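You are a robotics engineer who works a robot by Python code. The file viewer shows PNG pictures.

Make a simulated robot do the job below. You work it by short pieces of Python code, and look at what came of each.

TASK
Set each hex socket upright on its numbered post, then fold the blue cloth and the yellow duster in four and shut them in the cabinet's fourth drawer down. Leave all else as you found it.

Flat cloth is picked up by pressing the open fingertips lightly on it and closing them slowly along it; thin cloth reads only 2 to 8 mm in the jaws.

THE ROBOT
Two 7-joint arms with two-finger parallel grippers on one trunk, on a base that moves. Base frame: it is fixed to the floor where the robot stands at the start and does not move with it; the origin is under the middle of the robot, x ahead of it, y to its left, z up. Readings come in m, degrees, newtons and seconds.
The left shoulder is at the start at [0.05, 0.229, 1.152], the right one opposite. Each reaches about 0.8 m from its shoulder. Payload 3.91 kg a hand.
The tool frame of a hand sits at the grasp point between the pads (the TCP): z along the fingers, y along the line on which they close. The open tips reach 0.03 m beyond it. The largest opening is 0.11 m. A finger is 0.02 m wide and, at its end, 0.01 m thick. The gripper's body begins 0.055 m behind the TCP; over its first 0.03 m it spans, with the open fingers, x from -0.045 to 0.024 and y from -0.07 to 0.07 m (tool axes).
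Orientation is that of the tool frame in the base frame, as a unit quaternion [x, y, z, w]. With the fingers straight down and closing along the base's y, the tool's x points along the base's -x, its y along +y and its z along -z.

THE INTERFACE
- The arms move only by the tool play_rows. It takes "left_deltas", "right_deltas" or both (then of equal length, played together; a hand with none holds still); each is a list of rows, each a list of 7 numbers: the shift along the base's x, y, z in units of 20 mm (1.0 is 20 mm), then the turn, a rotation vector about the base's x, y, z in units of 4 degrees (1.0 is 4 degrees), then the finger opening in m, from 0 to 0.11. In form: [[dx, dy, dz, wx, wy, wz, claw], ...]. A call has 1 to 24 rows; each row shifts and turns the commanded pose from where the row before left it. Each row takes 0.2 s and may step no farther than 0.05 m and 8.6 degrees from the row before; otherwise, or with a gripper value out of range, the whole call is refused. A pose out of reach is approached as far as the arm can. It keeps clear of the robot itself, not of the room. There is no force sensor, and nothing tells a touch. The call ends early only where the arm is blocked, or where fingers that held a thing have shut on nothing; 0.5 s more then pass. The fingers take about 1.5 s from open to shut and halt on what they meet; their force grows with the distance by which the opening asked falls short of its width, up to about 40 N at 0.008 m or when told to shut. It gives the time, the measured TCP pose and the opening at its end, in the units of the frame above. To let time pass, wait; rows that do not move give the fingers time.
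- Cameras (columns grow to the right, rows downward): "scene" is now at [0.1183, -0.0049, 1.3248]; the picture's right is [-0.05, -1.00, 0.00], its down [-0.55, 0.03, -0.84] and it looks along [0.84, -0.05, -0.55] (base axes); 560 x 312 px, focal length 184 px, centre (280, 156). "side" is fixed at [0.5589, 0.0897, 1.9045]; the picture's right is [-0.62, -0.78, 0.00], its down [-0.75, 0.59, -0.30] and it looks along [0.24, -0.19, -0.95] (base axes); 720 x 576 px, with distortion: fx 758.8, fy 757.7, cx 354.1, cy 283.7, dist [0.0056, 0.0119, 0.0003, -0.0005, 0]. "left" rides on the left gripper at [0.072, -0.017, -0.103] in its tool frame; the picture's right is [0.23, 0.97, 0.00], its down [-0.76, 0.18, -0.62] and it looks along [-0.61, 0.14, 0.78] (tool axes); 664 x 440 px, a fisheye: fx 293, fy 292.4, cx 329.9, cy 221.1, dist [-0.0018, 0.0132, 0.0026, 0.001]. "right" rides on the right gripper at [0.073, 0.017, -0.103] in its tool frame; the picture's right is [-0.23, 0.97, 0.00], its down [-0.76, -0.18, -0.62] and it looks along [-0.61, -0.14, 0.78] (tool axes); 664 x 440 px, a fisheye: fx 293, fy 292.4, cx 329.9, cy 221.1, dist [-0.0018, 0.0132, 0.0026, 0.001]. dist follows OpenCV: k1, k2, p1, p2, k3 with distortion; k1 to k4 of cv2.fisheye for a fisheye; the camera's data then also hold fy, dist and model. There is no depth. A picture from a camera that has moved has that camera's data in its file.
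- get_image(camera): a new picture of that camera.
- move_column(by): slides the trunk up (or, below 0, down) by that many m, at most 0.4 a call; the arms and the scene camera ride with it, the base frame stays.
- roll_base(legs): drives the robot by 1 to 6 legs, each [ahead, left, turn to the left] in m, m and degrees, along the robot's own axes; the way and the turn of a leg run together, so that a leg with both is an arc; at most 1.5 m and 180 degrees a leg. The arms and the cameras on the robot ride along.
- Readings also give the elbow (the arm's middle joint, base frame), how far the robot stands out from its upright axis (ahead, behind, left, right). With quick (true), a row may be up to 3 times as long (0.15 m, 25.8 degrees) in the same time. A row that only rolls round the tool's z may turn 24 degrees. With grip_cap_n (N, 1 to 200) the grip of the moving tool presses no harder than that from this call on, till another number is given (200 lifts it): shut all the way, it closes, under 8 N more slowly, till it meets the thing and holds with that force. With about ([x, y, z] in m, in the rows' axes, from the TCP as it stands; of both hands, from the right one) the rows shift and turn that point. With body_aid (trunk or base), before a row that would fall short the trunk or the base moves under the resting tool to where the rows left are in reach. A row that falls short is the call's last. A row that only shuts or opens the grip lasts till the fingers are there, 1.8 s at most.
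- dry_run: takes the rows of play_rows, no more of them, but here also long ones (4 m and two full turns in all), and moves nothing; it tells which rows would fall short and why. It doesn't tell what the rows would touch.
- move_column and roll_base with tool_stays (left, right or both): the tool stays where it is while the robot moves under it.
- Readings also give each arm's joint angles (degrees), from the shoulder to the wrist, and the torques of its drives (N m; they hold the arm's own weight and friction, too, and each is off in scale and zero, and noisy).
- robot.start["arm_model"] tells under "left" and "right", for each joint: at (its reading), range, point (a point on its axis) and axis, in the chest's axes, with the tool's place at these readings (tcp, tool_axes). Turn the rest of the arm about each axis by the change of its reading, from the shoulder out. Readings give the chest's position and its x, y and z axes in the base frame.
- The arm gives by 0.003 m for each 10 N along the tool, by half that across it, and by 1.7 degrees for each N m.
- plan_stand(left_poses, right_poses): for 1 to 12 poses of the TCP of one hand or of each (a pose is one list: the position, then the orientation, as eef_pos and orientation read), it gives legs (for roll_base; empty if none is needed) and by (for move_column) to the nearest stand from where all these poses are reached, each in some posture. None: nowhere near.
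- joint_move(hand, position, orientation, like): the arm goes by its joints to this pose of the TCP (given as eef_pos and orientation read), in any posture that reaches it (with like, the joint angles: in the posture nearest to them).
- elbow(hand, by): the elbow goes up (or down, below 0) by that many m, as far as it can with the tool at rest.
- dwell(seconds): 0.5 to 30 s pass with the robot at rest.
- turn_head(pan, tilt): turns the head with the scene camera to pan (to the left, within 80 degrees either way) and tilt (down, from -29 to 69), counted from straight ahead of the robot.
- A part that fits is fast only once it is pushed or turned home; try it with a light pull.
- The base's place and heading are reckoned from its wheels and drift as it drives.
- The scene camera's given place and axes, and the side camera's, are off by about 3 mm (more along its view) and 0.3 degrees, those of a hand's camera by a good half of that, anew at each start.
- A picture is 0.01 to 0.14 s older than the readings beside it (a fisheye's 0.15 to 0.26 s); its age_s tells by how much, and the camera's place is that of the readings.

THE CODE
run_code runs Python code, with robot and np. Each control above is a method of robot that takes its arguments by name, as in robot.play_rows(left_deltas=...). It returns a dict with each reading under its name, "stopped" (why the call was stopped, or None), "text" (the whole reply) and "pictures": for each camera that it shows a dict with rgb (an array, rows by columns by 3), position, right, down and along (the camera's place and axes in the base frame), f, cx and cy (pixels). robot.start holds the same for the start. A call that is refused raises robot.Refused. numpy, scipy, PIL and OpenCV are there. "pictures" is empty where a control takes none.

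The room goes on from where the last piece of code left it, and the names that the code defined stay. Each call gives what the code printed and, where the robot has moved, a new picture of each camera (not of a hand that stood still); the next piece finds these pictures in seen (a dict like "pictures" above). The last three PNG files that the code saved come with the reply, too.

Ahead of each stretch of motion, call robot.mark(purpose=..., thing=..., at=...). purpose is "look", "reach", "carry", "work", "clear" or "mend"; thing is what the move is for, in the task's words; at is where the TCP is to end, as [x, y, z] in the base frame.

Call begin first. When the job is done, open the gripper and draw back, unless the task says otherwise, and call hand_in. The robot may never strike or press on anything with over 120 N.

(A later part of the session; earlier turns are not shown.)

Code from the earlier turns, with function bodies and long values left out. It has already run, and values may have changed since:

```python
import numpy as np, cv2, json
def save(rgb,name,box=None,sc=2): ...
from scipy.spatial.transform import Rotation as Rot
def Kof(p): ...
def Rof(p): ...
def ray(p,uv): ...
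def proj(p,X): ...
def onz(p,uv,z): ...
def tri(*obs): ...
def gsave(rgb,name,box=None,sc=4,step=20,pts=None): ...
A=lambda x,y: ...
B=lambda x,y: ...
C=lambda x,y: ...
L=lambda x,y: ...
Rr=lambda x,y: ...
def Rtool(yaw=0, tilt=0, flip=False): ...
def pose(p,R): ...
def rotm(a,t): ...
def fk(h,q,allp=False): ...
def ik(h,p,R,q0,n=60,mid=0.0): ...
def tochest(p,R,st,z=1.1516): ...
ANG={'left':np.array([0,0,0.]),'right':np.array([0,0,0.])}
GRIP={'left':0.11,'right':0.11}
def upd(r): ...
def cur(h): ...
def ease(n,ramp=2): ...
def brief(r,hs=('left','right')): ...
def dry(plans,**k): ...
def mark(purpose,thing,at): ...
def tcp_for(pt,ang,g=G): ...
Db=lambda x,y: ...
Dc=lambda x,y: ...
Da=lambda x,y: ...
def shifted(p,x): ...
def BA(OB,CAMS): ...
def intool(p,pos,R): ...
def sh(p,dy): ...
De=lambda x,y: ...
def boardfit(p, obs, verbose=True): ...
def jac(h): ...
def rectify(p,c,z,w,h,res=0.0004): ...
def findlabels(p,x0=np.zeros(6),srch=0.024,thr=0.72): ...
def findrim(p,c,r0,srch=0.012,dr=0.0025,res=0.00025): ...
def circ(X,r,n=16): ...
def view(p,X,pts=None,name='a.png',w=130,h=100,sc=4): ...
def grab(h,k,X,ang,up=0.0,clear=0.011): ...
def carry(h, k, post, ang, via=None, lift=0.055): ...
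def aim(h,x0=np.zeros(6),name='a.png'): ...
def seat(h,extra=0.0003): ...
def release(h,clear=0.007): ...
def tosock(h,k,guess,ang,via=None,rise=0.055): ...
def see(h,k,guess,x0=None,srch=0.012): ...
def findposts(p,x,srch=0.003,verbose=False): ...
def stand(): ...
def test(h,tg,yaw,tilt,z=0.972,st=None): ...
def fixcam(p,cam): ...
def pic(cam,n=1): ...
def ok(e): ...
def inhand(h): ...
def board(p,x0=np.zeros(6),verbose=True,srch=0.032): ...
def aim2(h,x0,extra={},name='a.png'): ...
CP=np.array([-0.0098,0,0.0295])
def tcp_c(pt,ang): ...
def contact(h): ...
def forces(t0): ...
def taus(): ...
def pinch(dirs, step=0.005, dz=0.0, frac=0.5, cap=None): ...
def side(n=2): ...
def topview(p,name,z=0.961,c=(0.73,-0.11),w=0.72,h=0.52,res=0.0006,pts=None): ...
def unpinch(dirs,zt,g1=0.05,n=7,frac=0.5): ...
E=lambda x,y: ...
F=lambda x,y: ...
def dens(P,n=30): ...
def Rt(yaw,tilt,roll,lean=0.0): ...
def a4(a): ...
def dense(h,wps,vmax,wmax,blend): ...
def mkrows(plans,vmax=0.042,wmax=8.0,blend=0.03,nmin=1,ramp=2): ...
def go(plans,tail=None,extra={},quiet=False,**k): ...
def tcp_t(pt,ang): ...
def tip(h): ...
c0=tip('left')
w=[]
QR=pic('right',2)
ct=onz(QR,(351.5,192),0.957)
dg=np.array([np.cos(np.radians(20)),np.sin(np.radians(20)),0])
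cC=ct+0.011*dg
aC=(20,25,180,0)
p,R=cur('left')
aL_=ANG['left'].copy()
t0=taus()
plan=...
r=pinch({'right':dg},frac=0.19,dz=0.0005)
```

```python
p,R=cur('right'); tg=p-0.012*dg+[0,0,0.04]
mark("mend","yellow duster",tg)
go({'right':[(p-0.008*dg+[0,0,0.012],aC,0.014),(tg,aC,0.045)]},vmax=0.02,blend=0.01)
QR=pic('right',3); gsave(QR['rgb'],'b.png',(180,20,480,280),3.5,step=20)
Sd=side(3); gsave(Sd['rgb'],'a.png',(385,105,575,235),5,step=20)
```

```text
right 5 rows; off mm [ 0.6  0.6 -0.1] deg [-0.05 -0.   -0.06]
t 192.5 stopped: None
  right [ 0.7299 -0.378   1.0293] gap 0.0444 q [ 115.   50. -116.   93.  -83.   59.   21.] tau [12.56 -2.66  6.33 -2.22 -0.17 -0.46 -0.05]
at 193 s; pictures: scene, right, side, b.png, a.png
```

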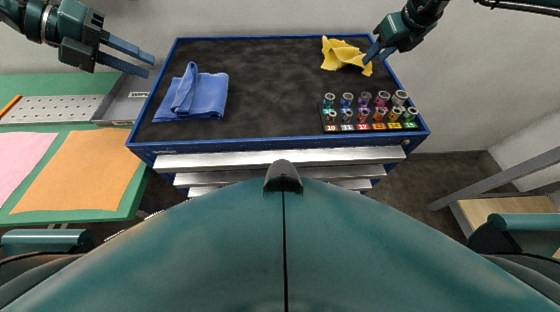

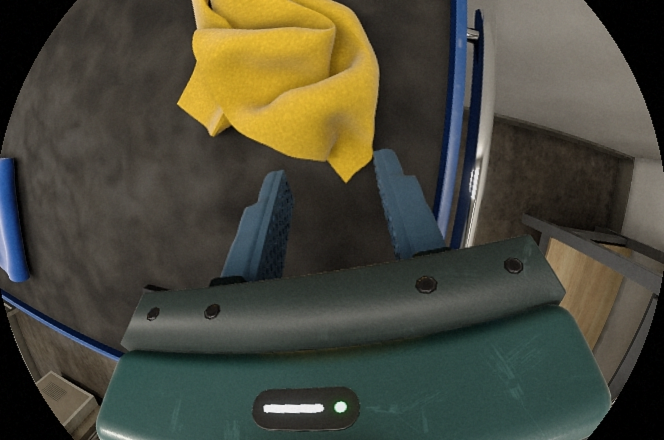

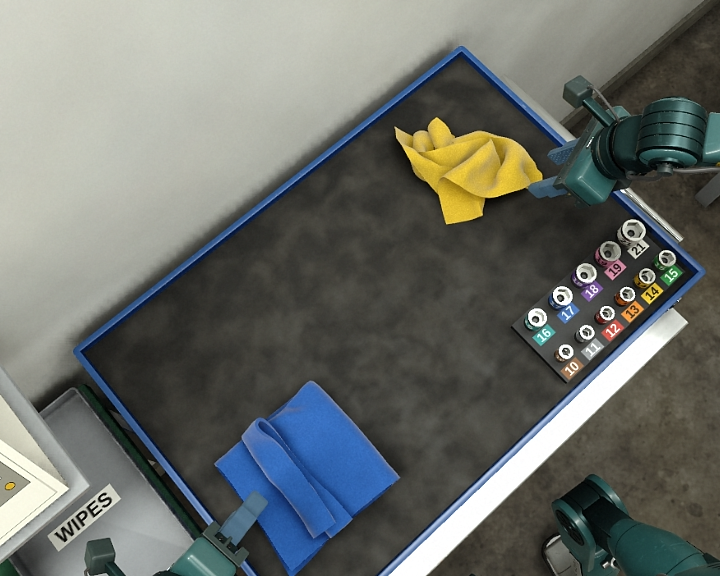

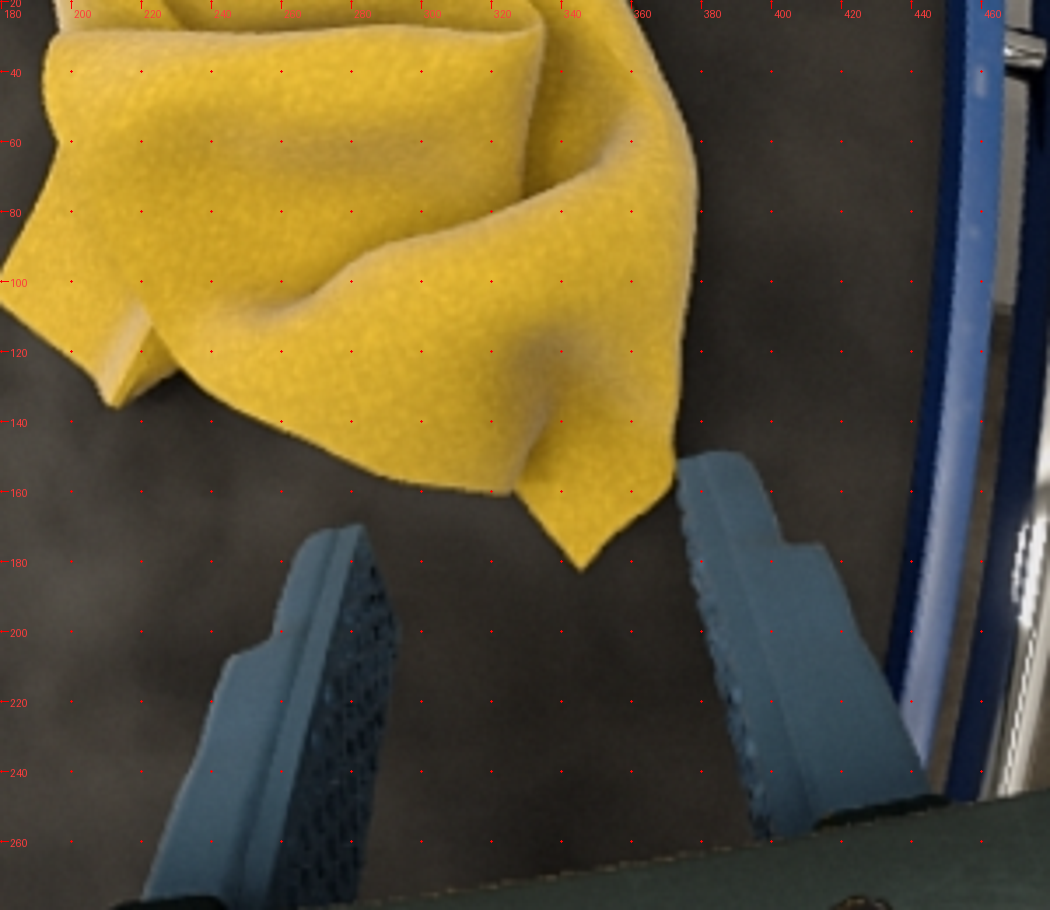

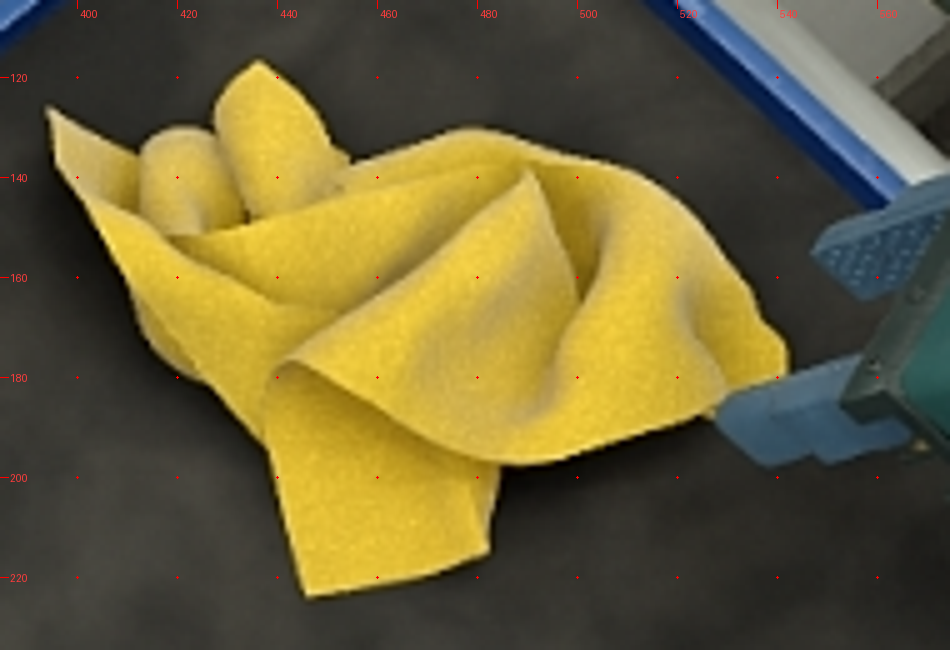

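```python
for nm,uv,z in (('tip',(345.5,182),0.957),('rk',(372,158),0.958),('re',(375,125),0.962),('lk',(327,160),0.97),('le',(290,155),0.98),('le2',(250,137),0.99)): print(nm,onz(QR,uv,z))
ct=onz(QR,(345.5,182),0.957); aC=(22,12,180,0); dg=np.array([np.cos(np.radians(22)),np.sin(np.radians(22)),0]); dl=np.cross([0,0,1.],dg)
cC=ct+0.024*dg+0.004*dl; cC[2]=0.954
print('fingers',cC+0.021*dl,cC-0.021*dl)
t0=taus(); mark("mend","yellow duster",tcp_c(cC,aC))
go({'right':[(tcp_c(cC+[0,0,0.045],aC),aC,0.034),(tcp_c(cC+[0,0,0.012],aC),aC,0.034),(tcp_c(cC,aC),aC,0.034,0.4)]},vmax=0.014,blend=0.01); forces({'right':t0['right']})
gsave(pic('right',2)['rgb'],'b.png',(180,20,480,280),3,step=0)
```

```text
tip [ 0.733  -0.3809  0.957 ]
rk [ 0.7518 -0.3959  0.958 ]
re [ 0.7735 -0.3944  0.962 ]
lk [ 0.7465 -0.3678  0.97  ]
le [ 0.747  -0.3462  0.98  ]
le2 [ 0.7554 -0.3231  0.99  ]
fingers [ 0.7458 -0.3488  0.954 ] [ 0.7616 -0.3877  0.954 ]
right 9 rows; off mm [-0.7 -0.5  5.2] deg [ 0.25 -0.12  0.16]
t 194.5 stopped: None
  right [ 0.7562 -0.3674  0.9901] gap 0.0325 q [ 107.   37. -115.   74.  -75.   68.   10.] tau [11.39 -2.15  3.13 -1.08  0.1  -0.1   0.01]
right force ~ [4.4 1.8 2.5] contact pt [ 0.7531 -0.3686  0.9592]
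at 195 s; pictures: scene, right, side, b.png
```

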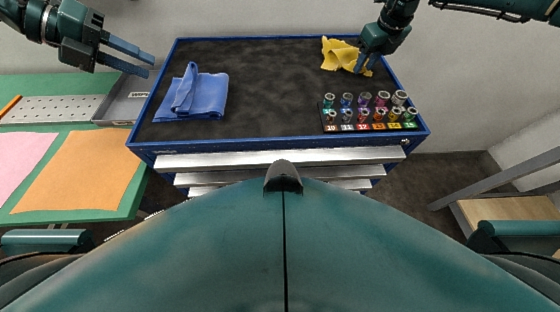

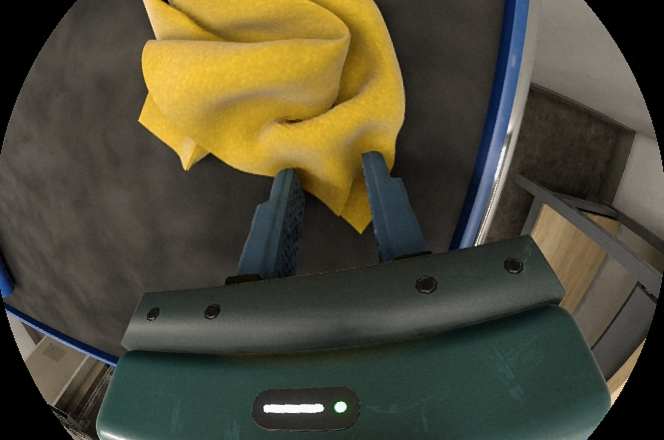

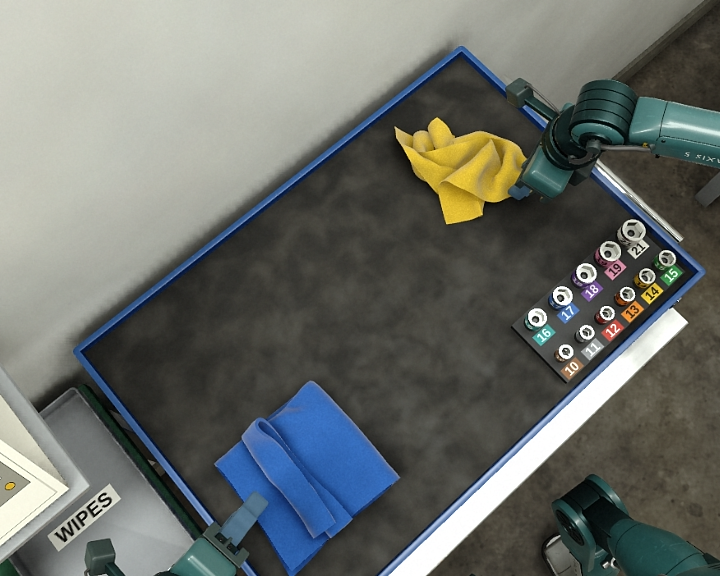

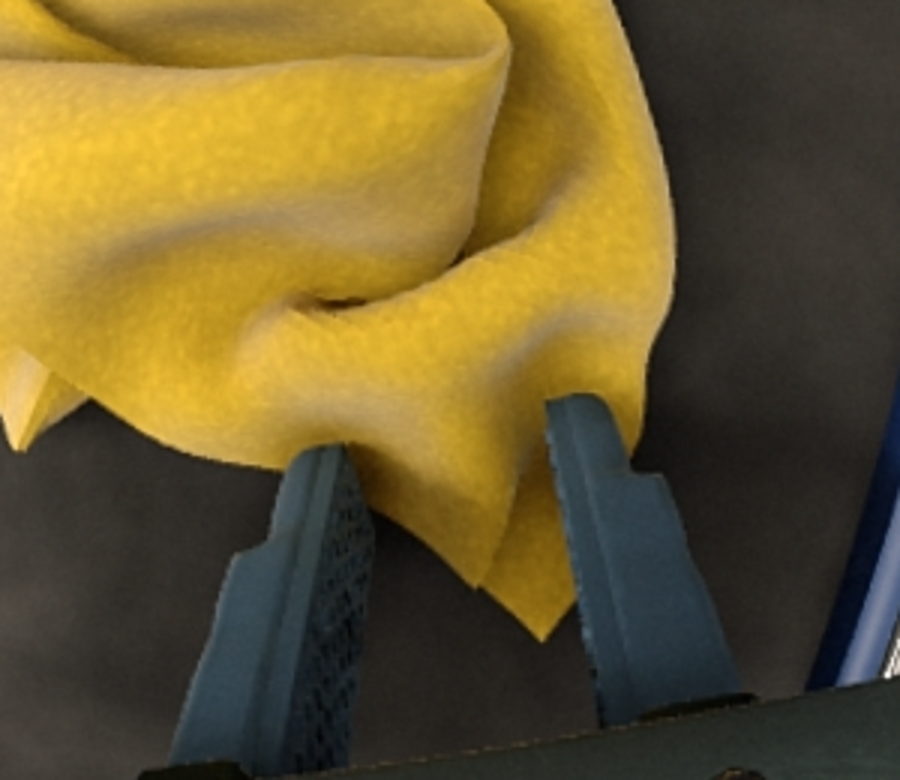

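```python
r=pinch({'right':np.zeros(3)},dz=0.001,step=0.004)
gsave(pic('right',2)['rgb'],'b.png',(180,20,480,280),3,step=0)
```

```text
t 198.2 stopped: None
  right [ 0.7565 -0.3677  0.9903] gap 0.0024 q [ 107.   38. -115.   74.  -75.   68.   11.] tau [11.21 -1.62  3.79 -0.86  0.24  0.12 -0.06]
at 198 s; pictures: scene, right, side, b.png
```

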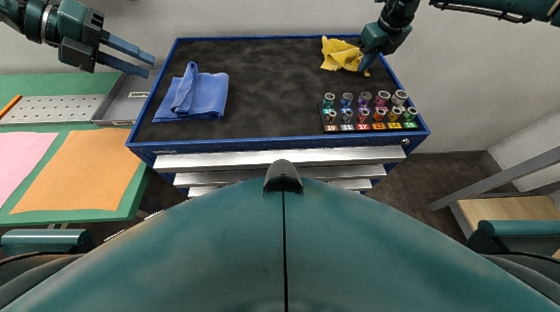

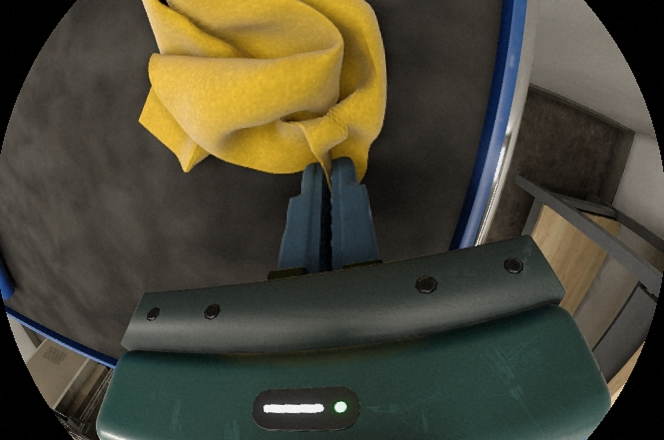

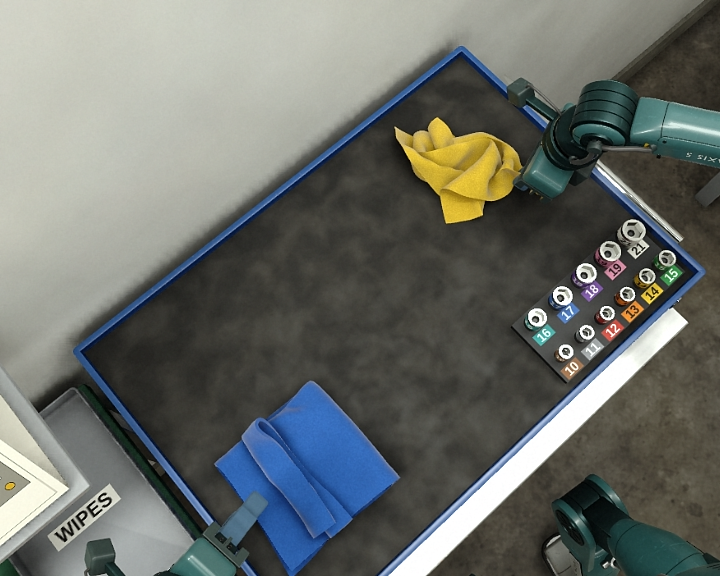

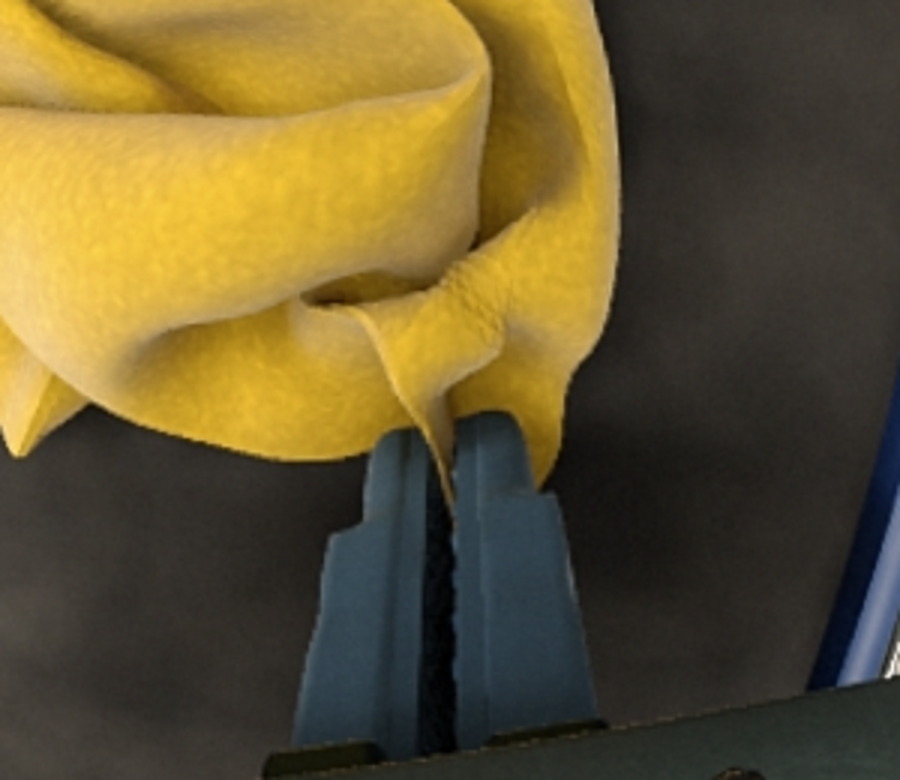

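```python
aC2=(38,15,180,0); aD=(-27,28,-180,0)
plan={'right':[(tcp_c([0.75,-0.38,1.0],aC),aC,None),(tcp_c([0.738,-0.425,1.025],aC2),aC2,None)],
      'left':[(tcp_c([0.68,0.08,1.07],(0,18,-180,-20)),(0,18,-180,-20),0.036),(tcp_c([0.765,-0.24,1.04],aD),aD,0.036),(tcp_c([0.772,-0.262,1.015],aD),aD,0.036,0.6)]}
r=dry(plan)
if 'every row' in r['text']:
    mark("reach","yellow duster",plan['left'][-1][0]); go(plan)
    QL=pic('left',3); gsave(QL['rgb'],'b.png',(200,40,560,290),3,step=20)
```

```text
15 rows; every row is in reach
right 15 rows; off mm [-0.1 -0.1 -4.4] deg [-0.21  0.33  0.26]
left 15 rows; off mm [ 0.4  0.4 -0.1] deg [-0.14  0.08  0.38]
t 201.7 stopped: None
  right [ 0.7393 -0.424   1.0516] gap 0.0024 q [ 113.   47. -112.   75.  -70.   76.  -14.] tau [14.17 -2.66  6.2  -1.79  0.03 -0.26 -0.09]
  left [ 0.7678 -0.2592  1.0455] gap 0.0353 q [101. -13. -99.  43. -88.  66.  32.] tau [16.17  2.39  3.74 -2.15 -0.22 -0.54  0.05]
at 202 s; pictures: scene, right, left, side, b.png
```

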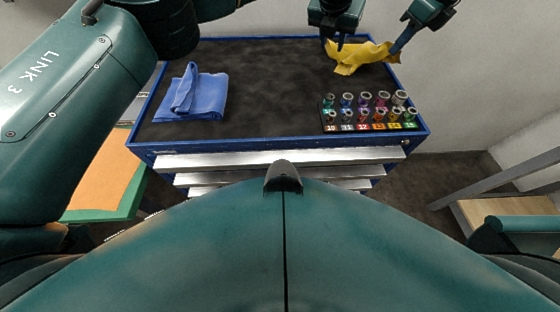

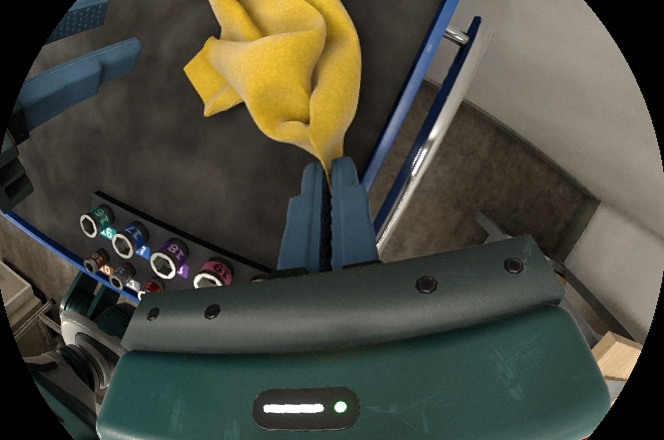

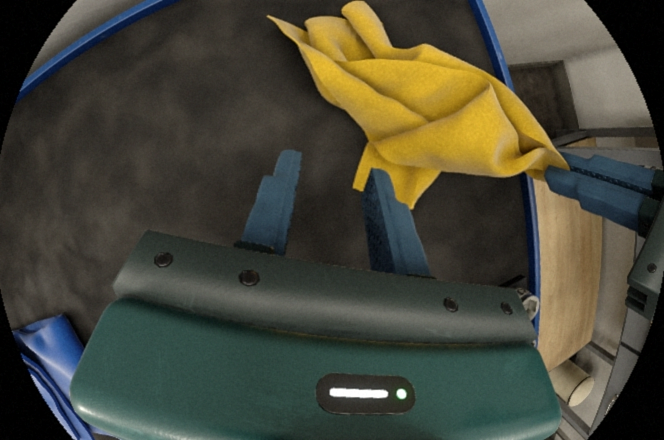

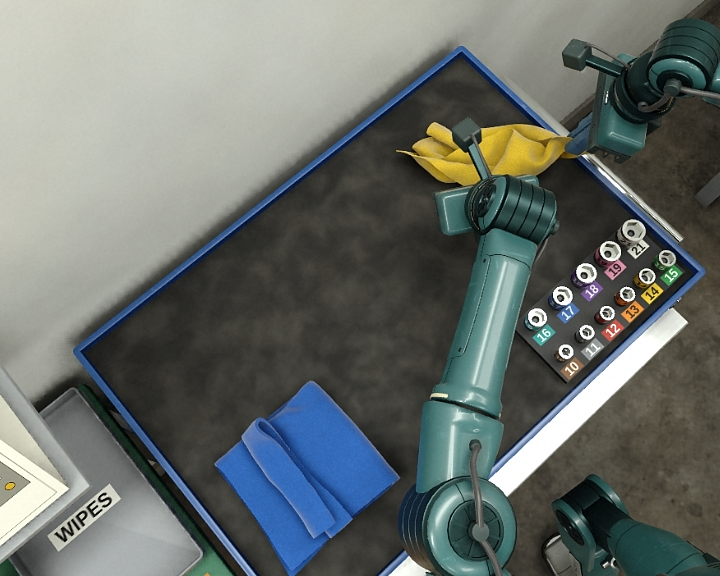

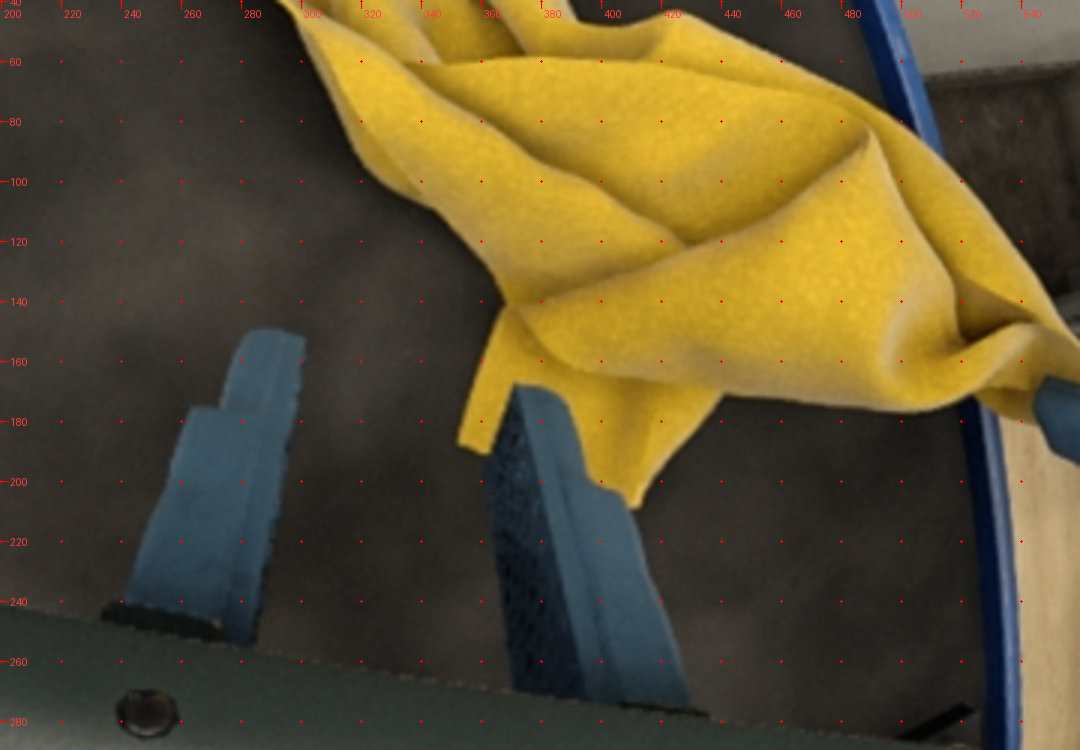

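```python
QR=pic('right',3); gsave(QR['rgb'],'a.png',(160,0,380,190),5,step=20)
print('b',onz(QL,(352.5,187),0.957),onz(QR,(183.5,69),0.957),tri((QL,(352.5,187)),(QR,(183.5,69))))
print('e',tri((QL,(412,208.5)),(QR,(206,116))))
print('arch',tri((QL,(369,142)),(QR,(210,37))))
for uv,z in (((385,159),0.985),((400,164),0.985),((440,170),0.995),((360,163),0.958)): print(uv,onz(QL,uv,z))
```

```text
b [ 0.763  -0.2837  0.957 ] [ 0.7575 -0.2827  0.957 ] (array([ 0.7604, -0.2836,  0.9582]), array([0.0027, 0.0027]))
e (array([ 0.7348, -0.322 ,  0.97  ]), array([0.0023, 0.0023]))
arch (array([ 0.7901, -0.3015,  0.9692]), array([0.0026, 0.0026]))
(385, 159) [ 0.779  -0.3053  0.985 ]
(400, 164) [ 0.7733 -0.3149  0.985 ]
(440, 170) [ 0.7638 -0.3387  0.995 ]
(360, 163) [ 0.7792 -0.2936  0.958 ]
at 202 s; pictures: a.png
```

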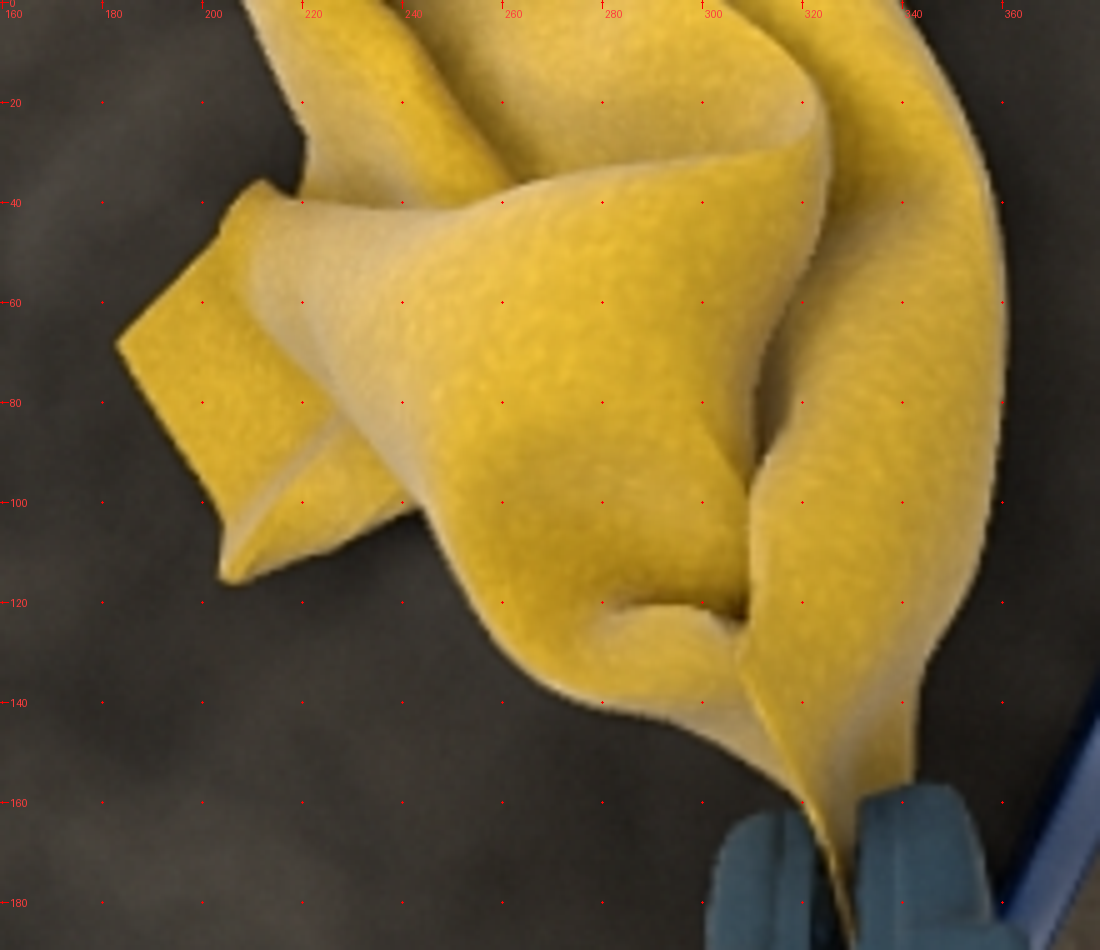

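```python
bt=np.array([0.763,-0.2837,0.957]); dh=np.array([np.cos(np.radians(-33)),np.sin(np.radians(-33)),0]); de=np.array([dh[1],-dh[0],0])
aD=(-33,28,-180,0); cD=bt+0.006*dh+0.0265*de; cD[2]=0.9555
plan={'left':[(tcp_c(cD-0.014*dh+[0,0,0.035],aD),aD,0.036),(tcp_c(cD+[0,0,0.01]-0.002*dh,aD),aD,0.036),(tcp_c(cD,aD),aD,0.036,0.4)]}
r=dry(plan,vmax=0.016,blend=0.008)
if 'every row' in r['text']:
    t0=taus(); mark("reach","yellow duster",plan['left'][-1][0]); go(plan,vmax=0.016,blend=0.008); forces({'left':t0['left']})
    gsave(np.hstack([pic('left',2)['rgb'][60:290,220:500],pic('right',2)['rgb'][0:230,100:380]]),'b.png',None,2.6,step=0)
```

```text
9 rows; every row is in reach
left 9 rows; off mm [-0.5  0.2  2.9] deg [ 0.02 -0.25 -0.02]
t 203.7 stopped: None
  left [ 0.7487 -0.3062  0.989 ] gap 0.0353 q [  95.  -20. -101.   38.  -90.   61.   28.] tau [12.5   1.78  2.1  -0.96  0.07 -0.15  0.05]
left force ~ [0.7 0.2 6.9] contact pt [ 0.7532 -0.309   0.9584]
at 204 s; pictures: scene, left, side, b.png
```

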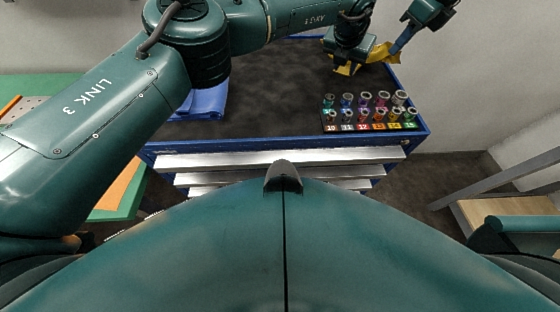

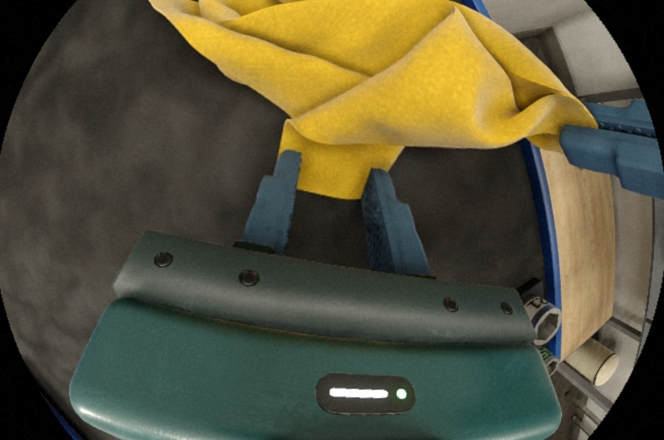

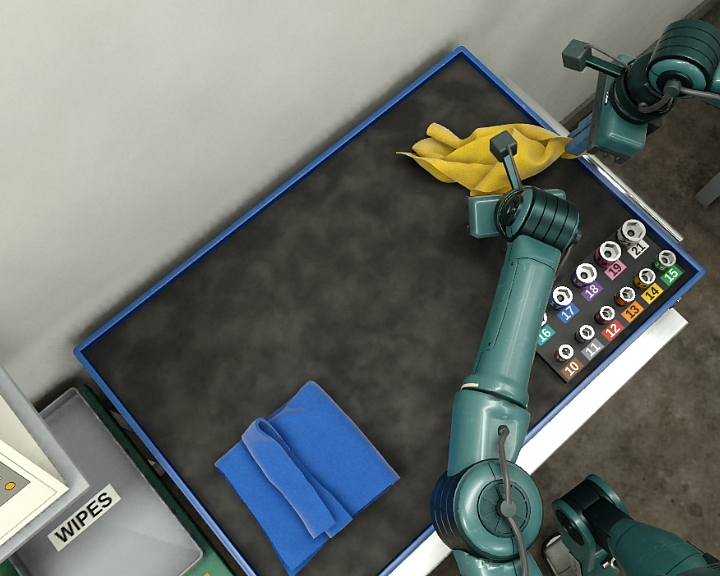

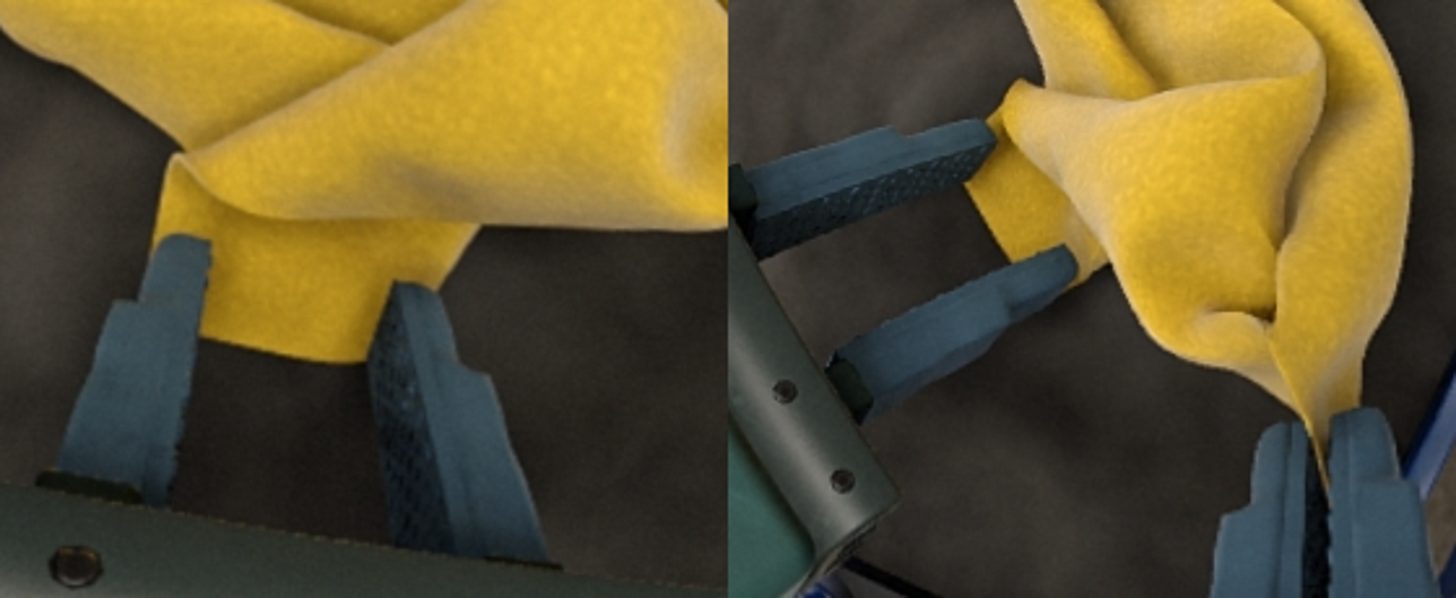

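```python
g=GRIP['left']; v=0.006*dh/0.02
rows=[[0,0,0.3,0,0,0,g],[v[0],v[1],0.02,0,0,0,g],[0,0,-0.15,0,0,0,g],[0,0,-0.15,0,0,0,g],[0,0,0,0,0,0,g]]
upd(robot.play_rows(left_deltas=[[float(a) for a in b] for b in rows])); print(contact('left'))
r=pinch({'left':np.zeros(3)},step=0.004)
gsave(np.hstack([pic('left',2)['rgb'][60:290,220:500],pic('right',2)['rgb'][0:230,100:380]]),'b.png',None,2.6,step=0)
```

```text
[ 0.7582 -0.3129  0.9589]
t 209.0 stopped: None
  left [ 0.7541 -0.3097  0.9893] gap 0.0021 q [  94.  -22. -100.   33.  -89.   61.   24.] tau [12.6   1.68  1.95 -1.07  0.04 -0.13  0.03]
at 209 s; pictures: scene, left, side, b.png
```

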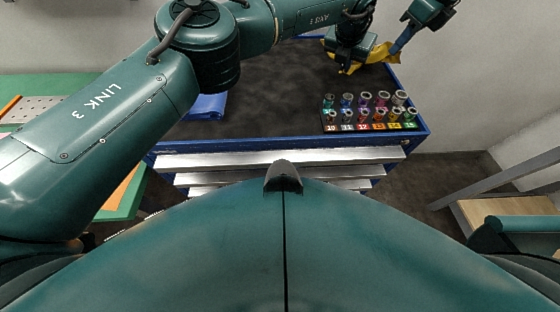

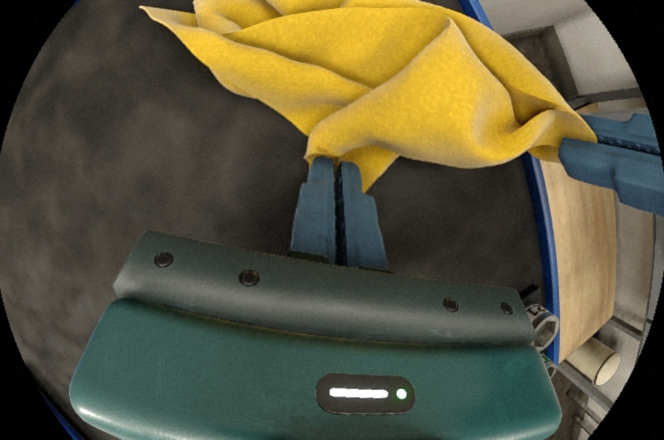

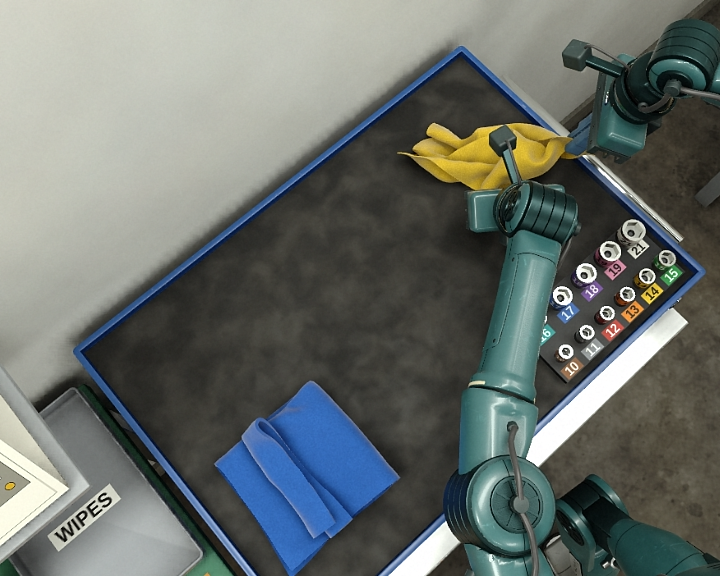

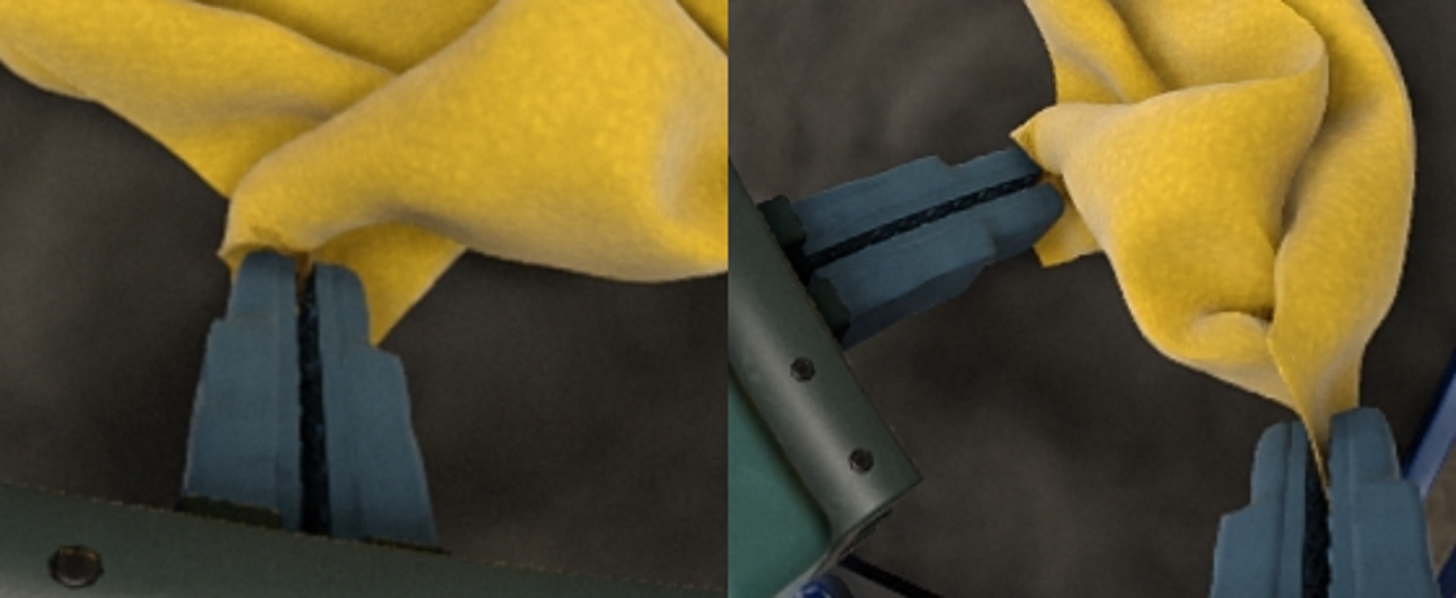

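```python
aD2=(-87,25,-180,0); aC3=(47,15,180,0)
plan={'left':[(tcp_c([0.745,-0.235,1.04],(-50,27,-180,0)),(-50,27,-180,0),None),(tcp_c([0.715,-0.14,1.17],aD2),aD2,None),(tcp_c([0.69,-0.045,1.245],aD2),aD2,None)],
      'right':[(tcp_c([0.735,-0.41,1.075],aC2),aC2,None),(tcp_c([0.72,-0.33,1.185],aC3),aC3,None),(tcp_c([0.70,-0.245,1.245],aC3),aC3,None)]}
rows,fin=mkrows(plan,vmax=0.026,blend=0.04)
PP={}
for h in rows:
    p,R=cur(h); L_=[]
    for r_ in rows[h]:
        p=p+0.02*np.array(r_[:3]); R=Rot.from_rotvec(np.radians(4*np.array(r_[3:6]))).as_matrix()@R; L_.append(p+R@CP)
    PP[h]=np.array(L_)
print(np.linalg.norm(PP['left']-PP['right'],axis=1).round(3))
r=dry(plan,vmax=0.026,blend=0.04)
if 'every row' in r['text'] and np.linalg.norm(PP['left']-PP['right'],axis=1).max()<0.208:
    mark("work","yellow duster",plan['left'][-1][0]); go(plan,vmax=0.026,blend=0.04)
    gsave(pic('scene',3)['rgb'],'a.png',(180,0,420,130),5,step=0)
```

```text
[0.134 0.141 0.151 0.159 0.165 0.169 0.171 0.173 0.176 0.178 0.179 0.181 0.184 0.188 0.192 0.196 0.199 0.2  ]
18 rows; every row is in reach
left 18 rows; off mm [-0.6 -2.5 -2.8] deg [-0.4   0.07 -0.03]
right 18 rows; off mm [-1.1  3.2  0.3] deg [0.2  0.28 0.38]
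t 213.1 stopped: None
  left [ 0.6892 -0.0439  1.2731] gap 0.0021 q [116.  19. -78.  54. -62. 102. -39.] tau [15.42  3.49  3.55 -2.29 -0.37  1.06 -0.05]
  right [ 0.7001 -0.2405  1.2763] gap 0.0028 q [ 129.   20. -100.   57.  -58.   98.   -7.] tau [13.95  3.99  2.93 -4.37 -1.41  0.45 -0.04]
at 214 s; pictures: scene, right, left, side, a.png
```

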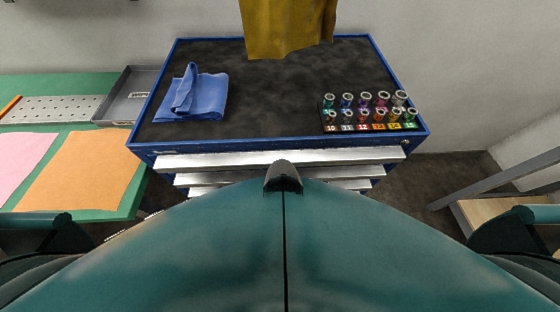

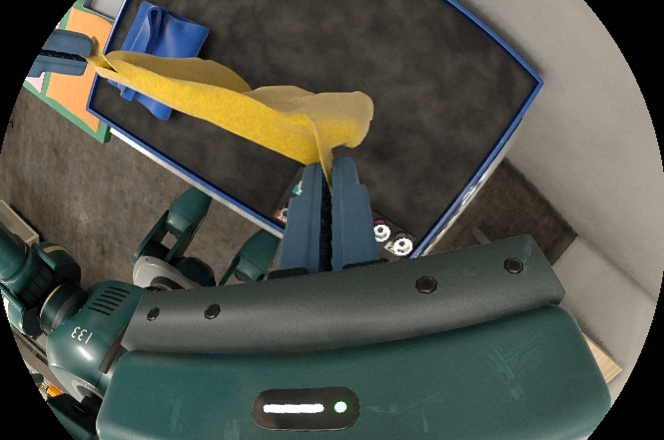

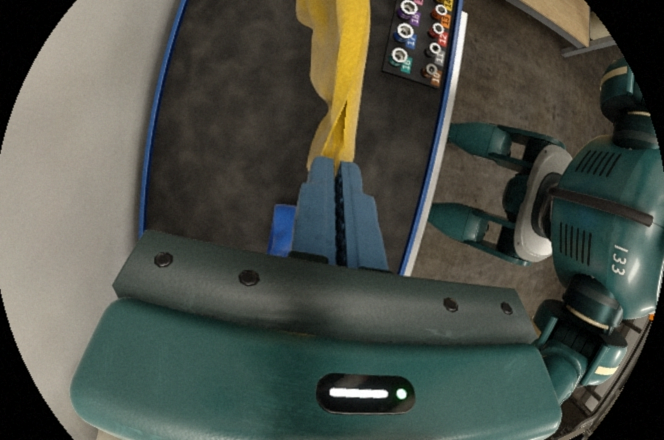

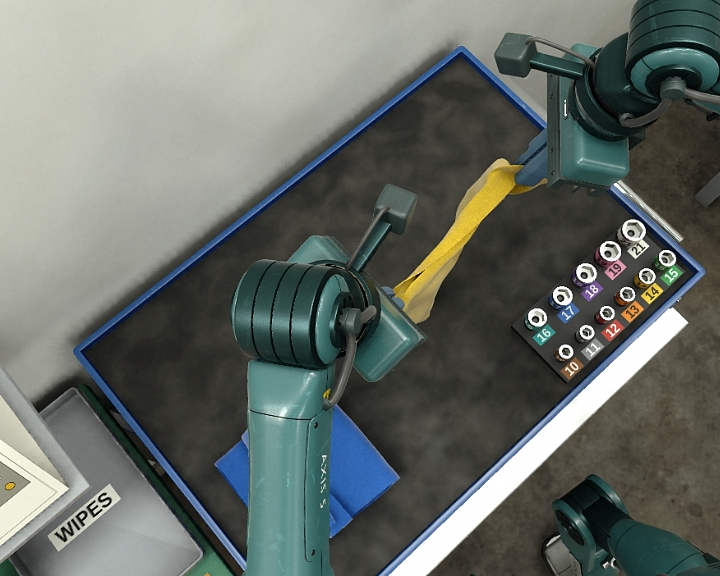

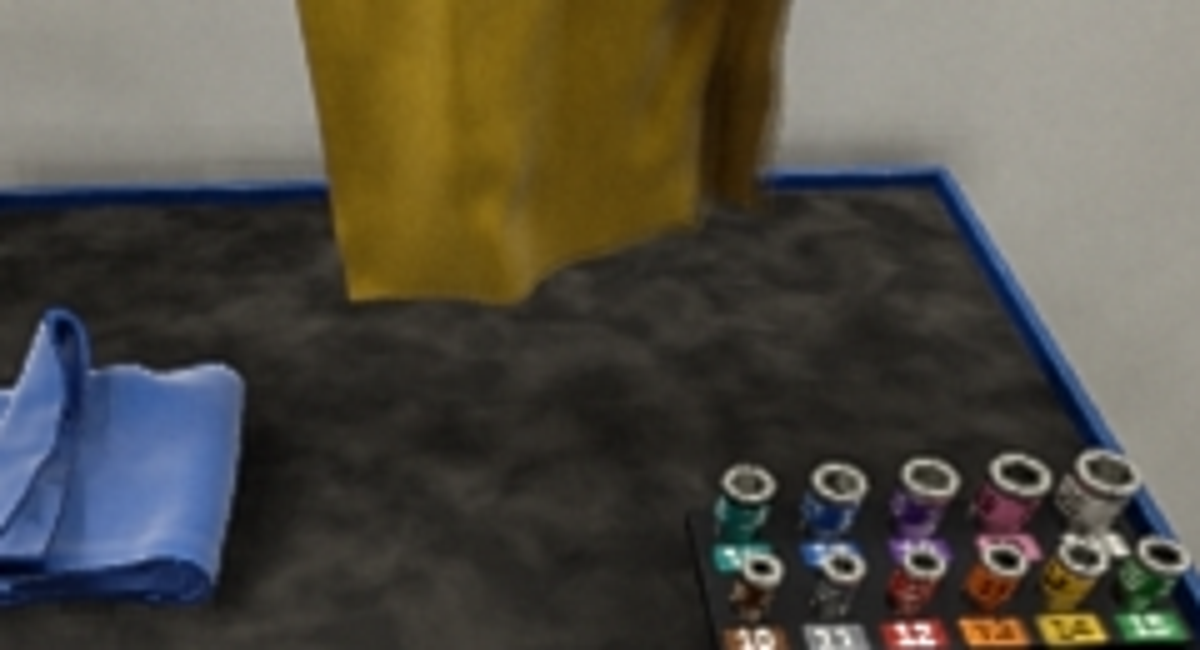

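```python
QL=pic('left',1); QR=pic('right',1); SC=pic('scene',1); Sd=side(1)
gsave(QR['rgb'],'a.png',(40,10,400,200),3.6,step=20)
gsave(Sd['rgb'],'b.png',(370,130,570,340),4.5,step=20)
gsave(np.clip(SC['rgb']*1.6,0,255),'c.png',(220,0,360,75),8,step=10)
print(contact('left'),contact('right'))
```

```text
[ 0.6893 -0.0477  1.2422] [ 0.6987 -0.2417  1.2453]
at 215 s; pictures: a.png, b.png, c.png
```

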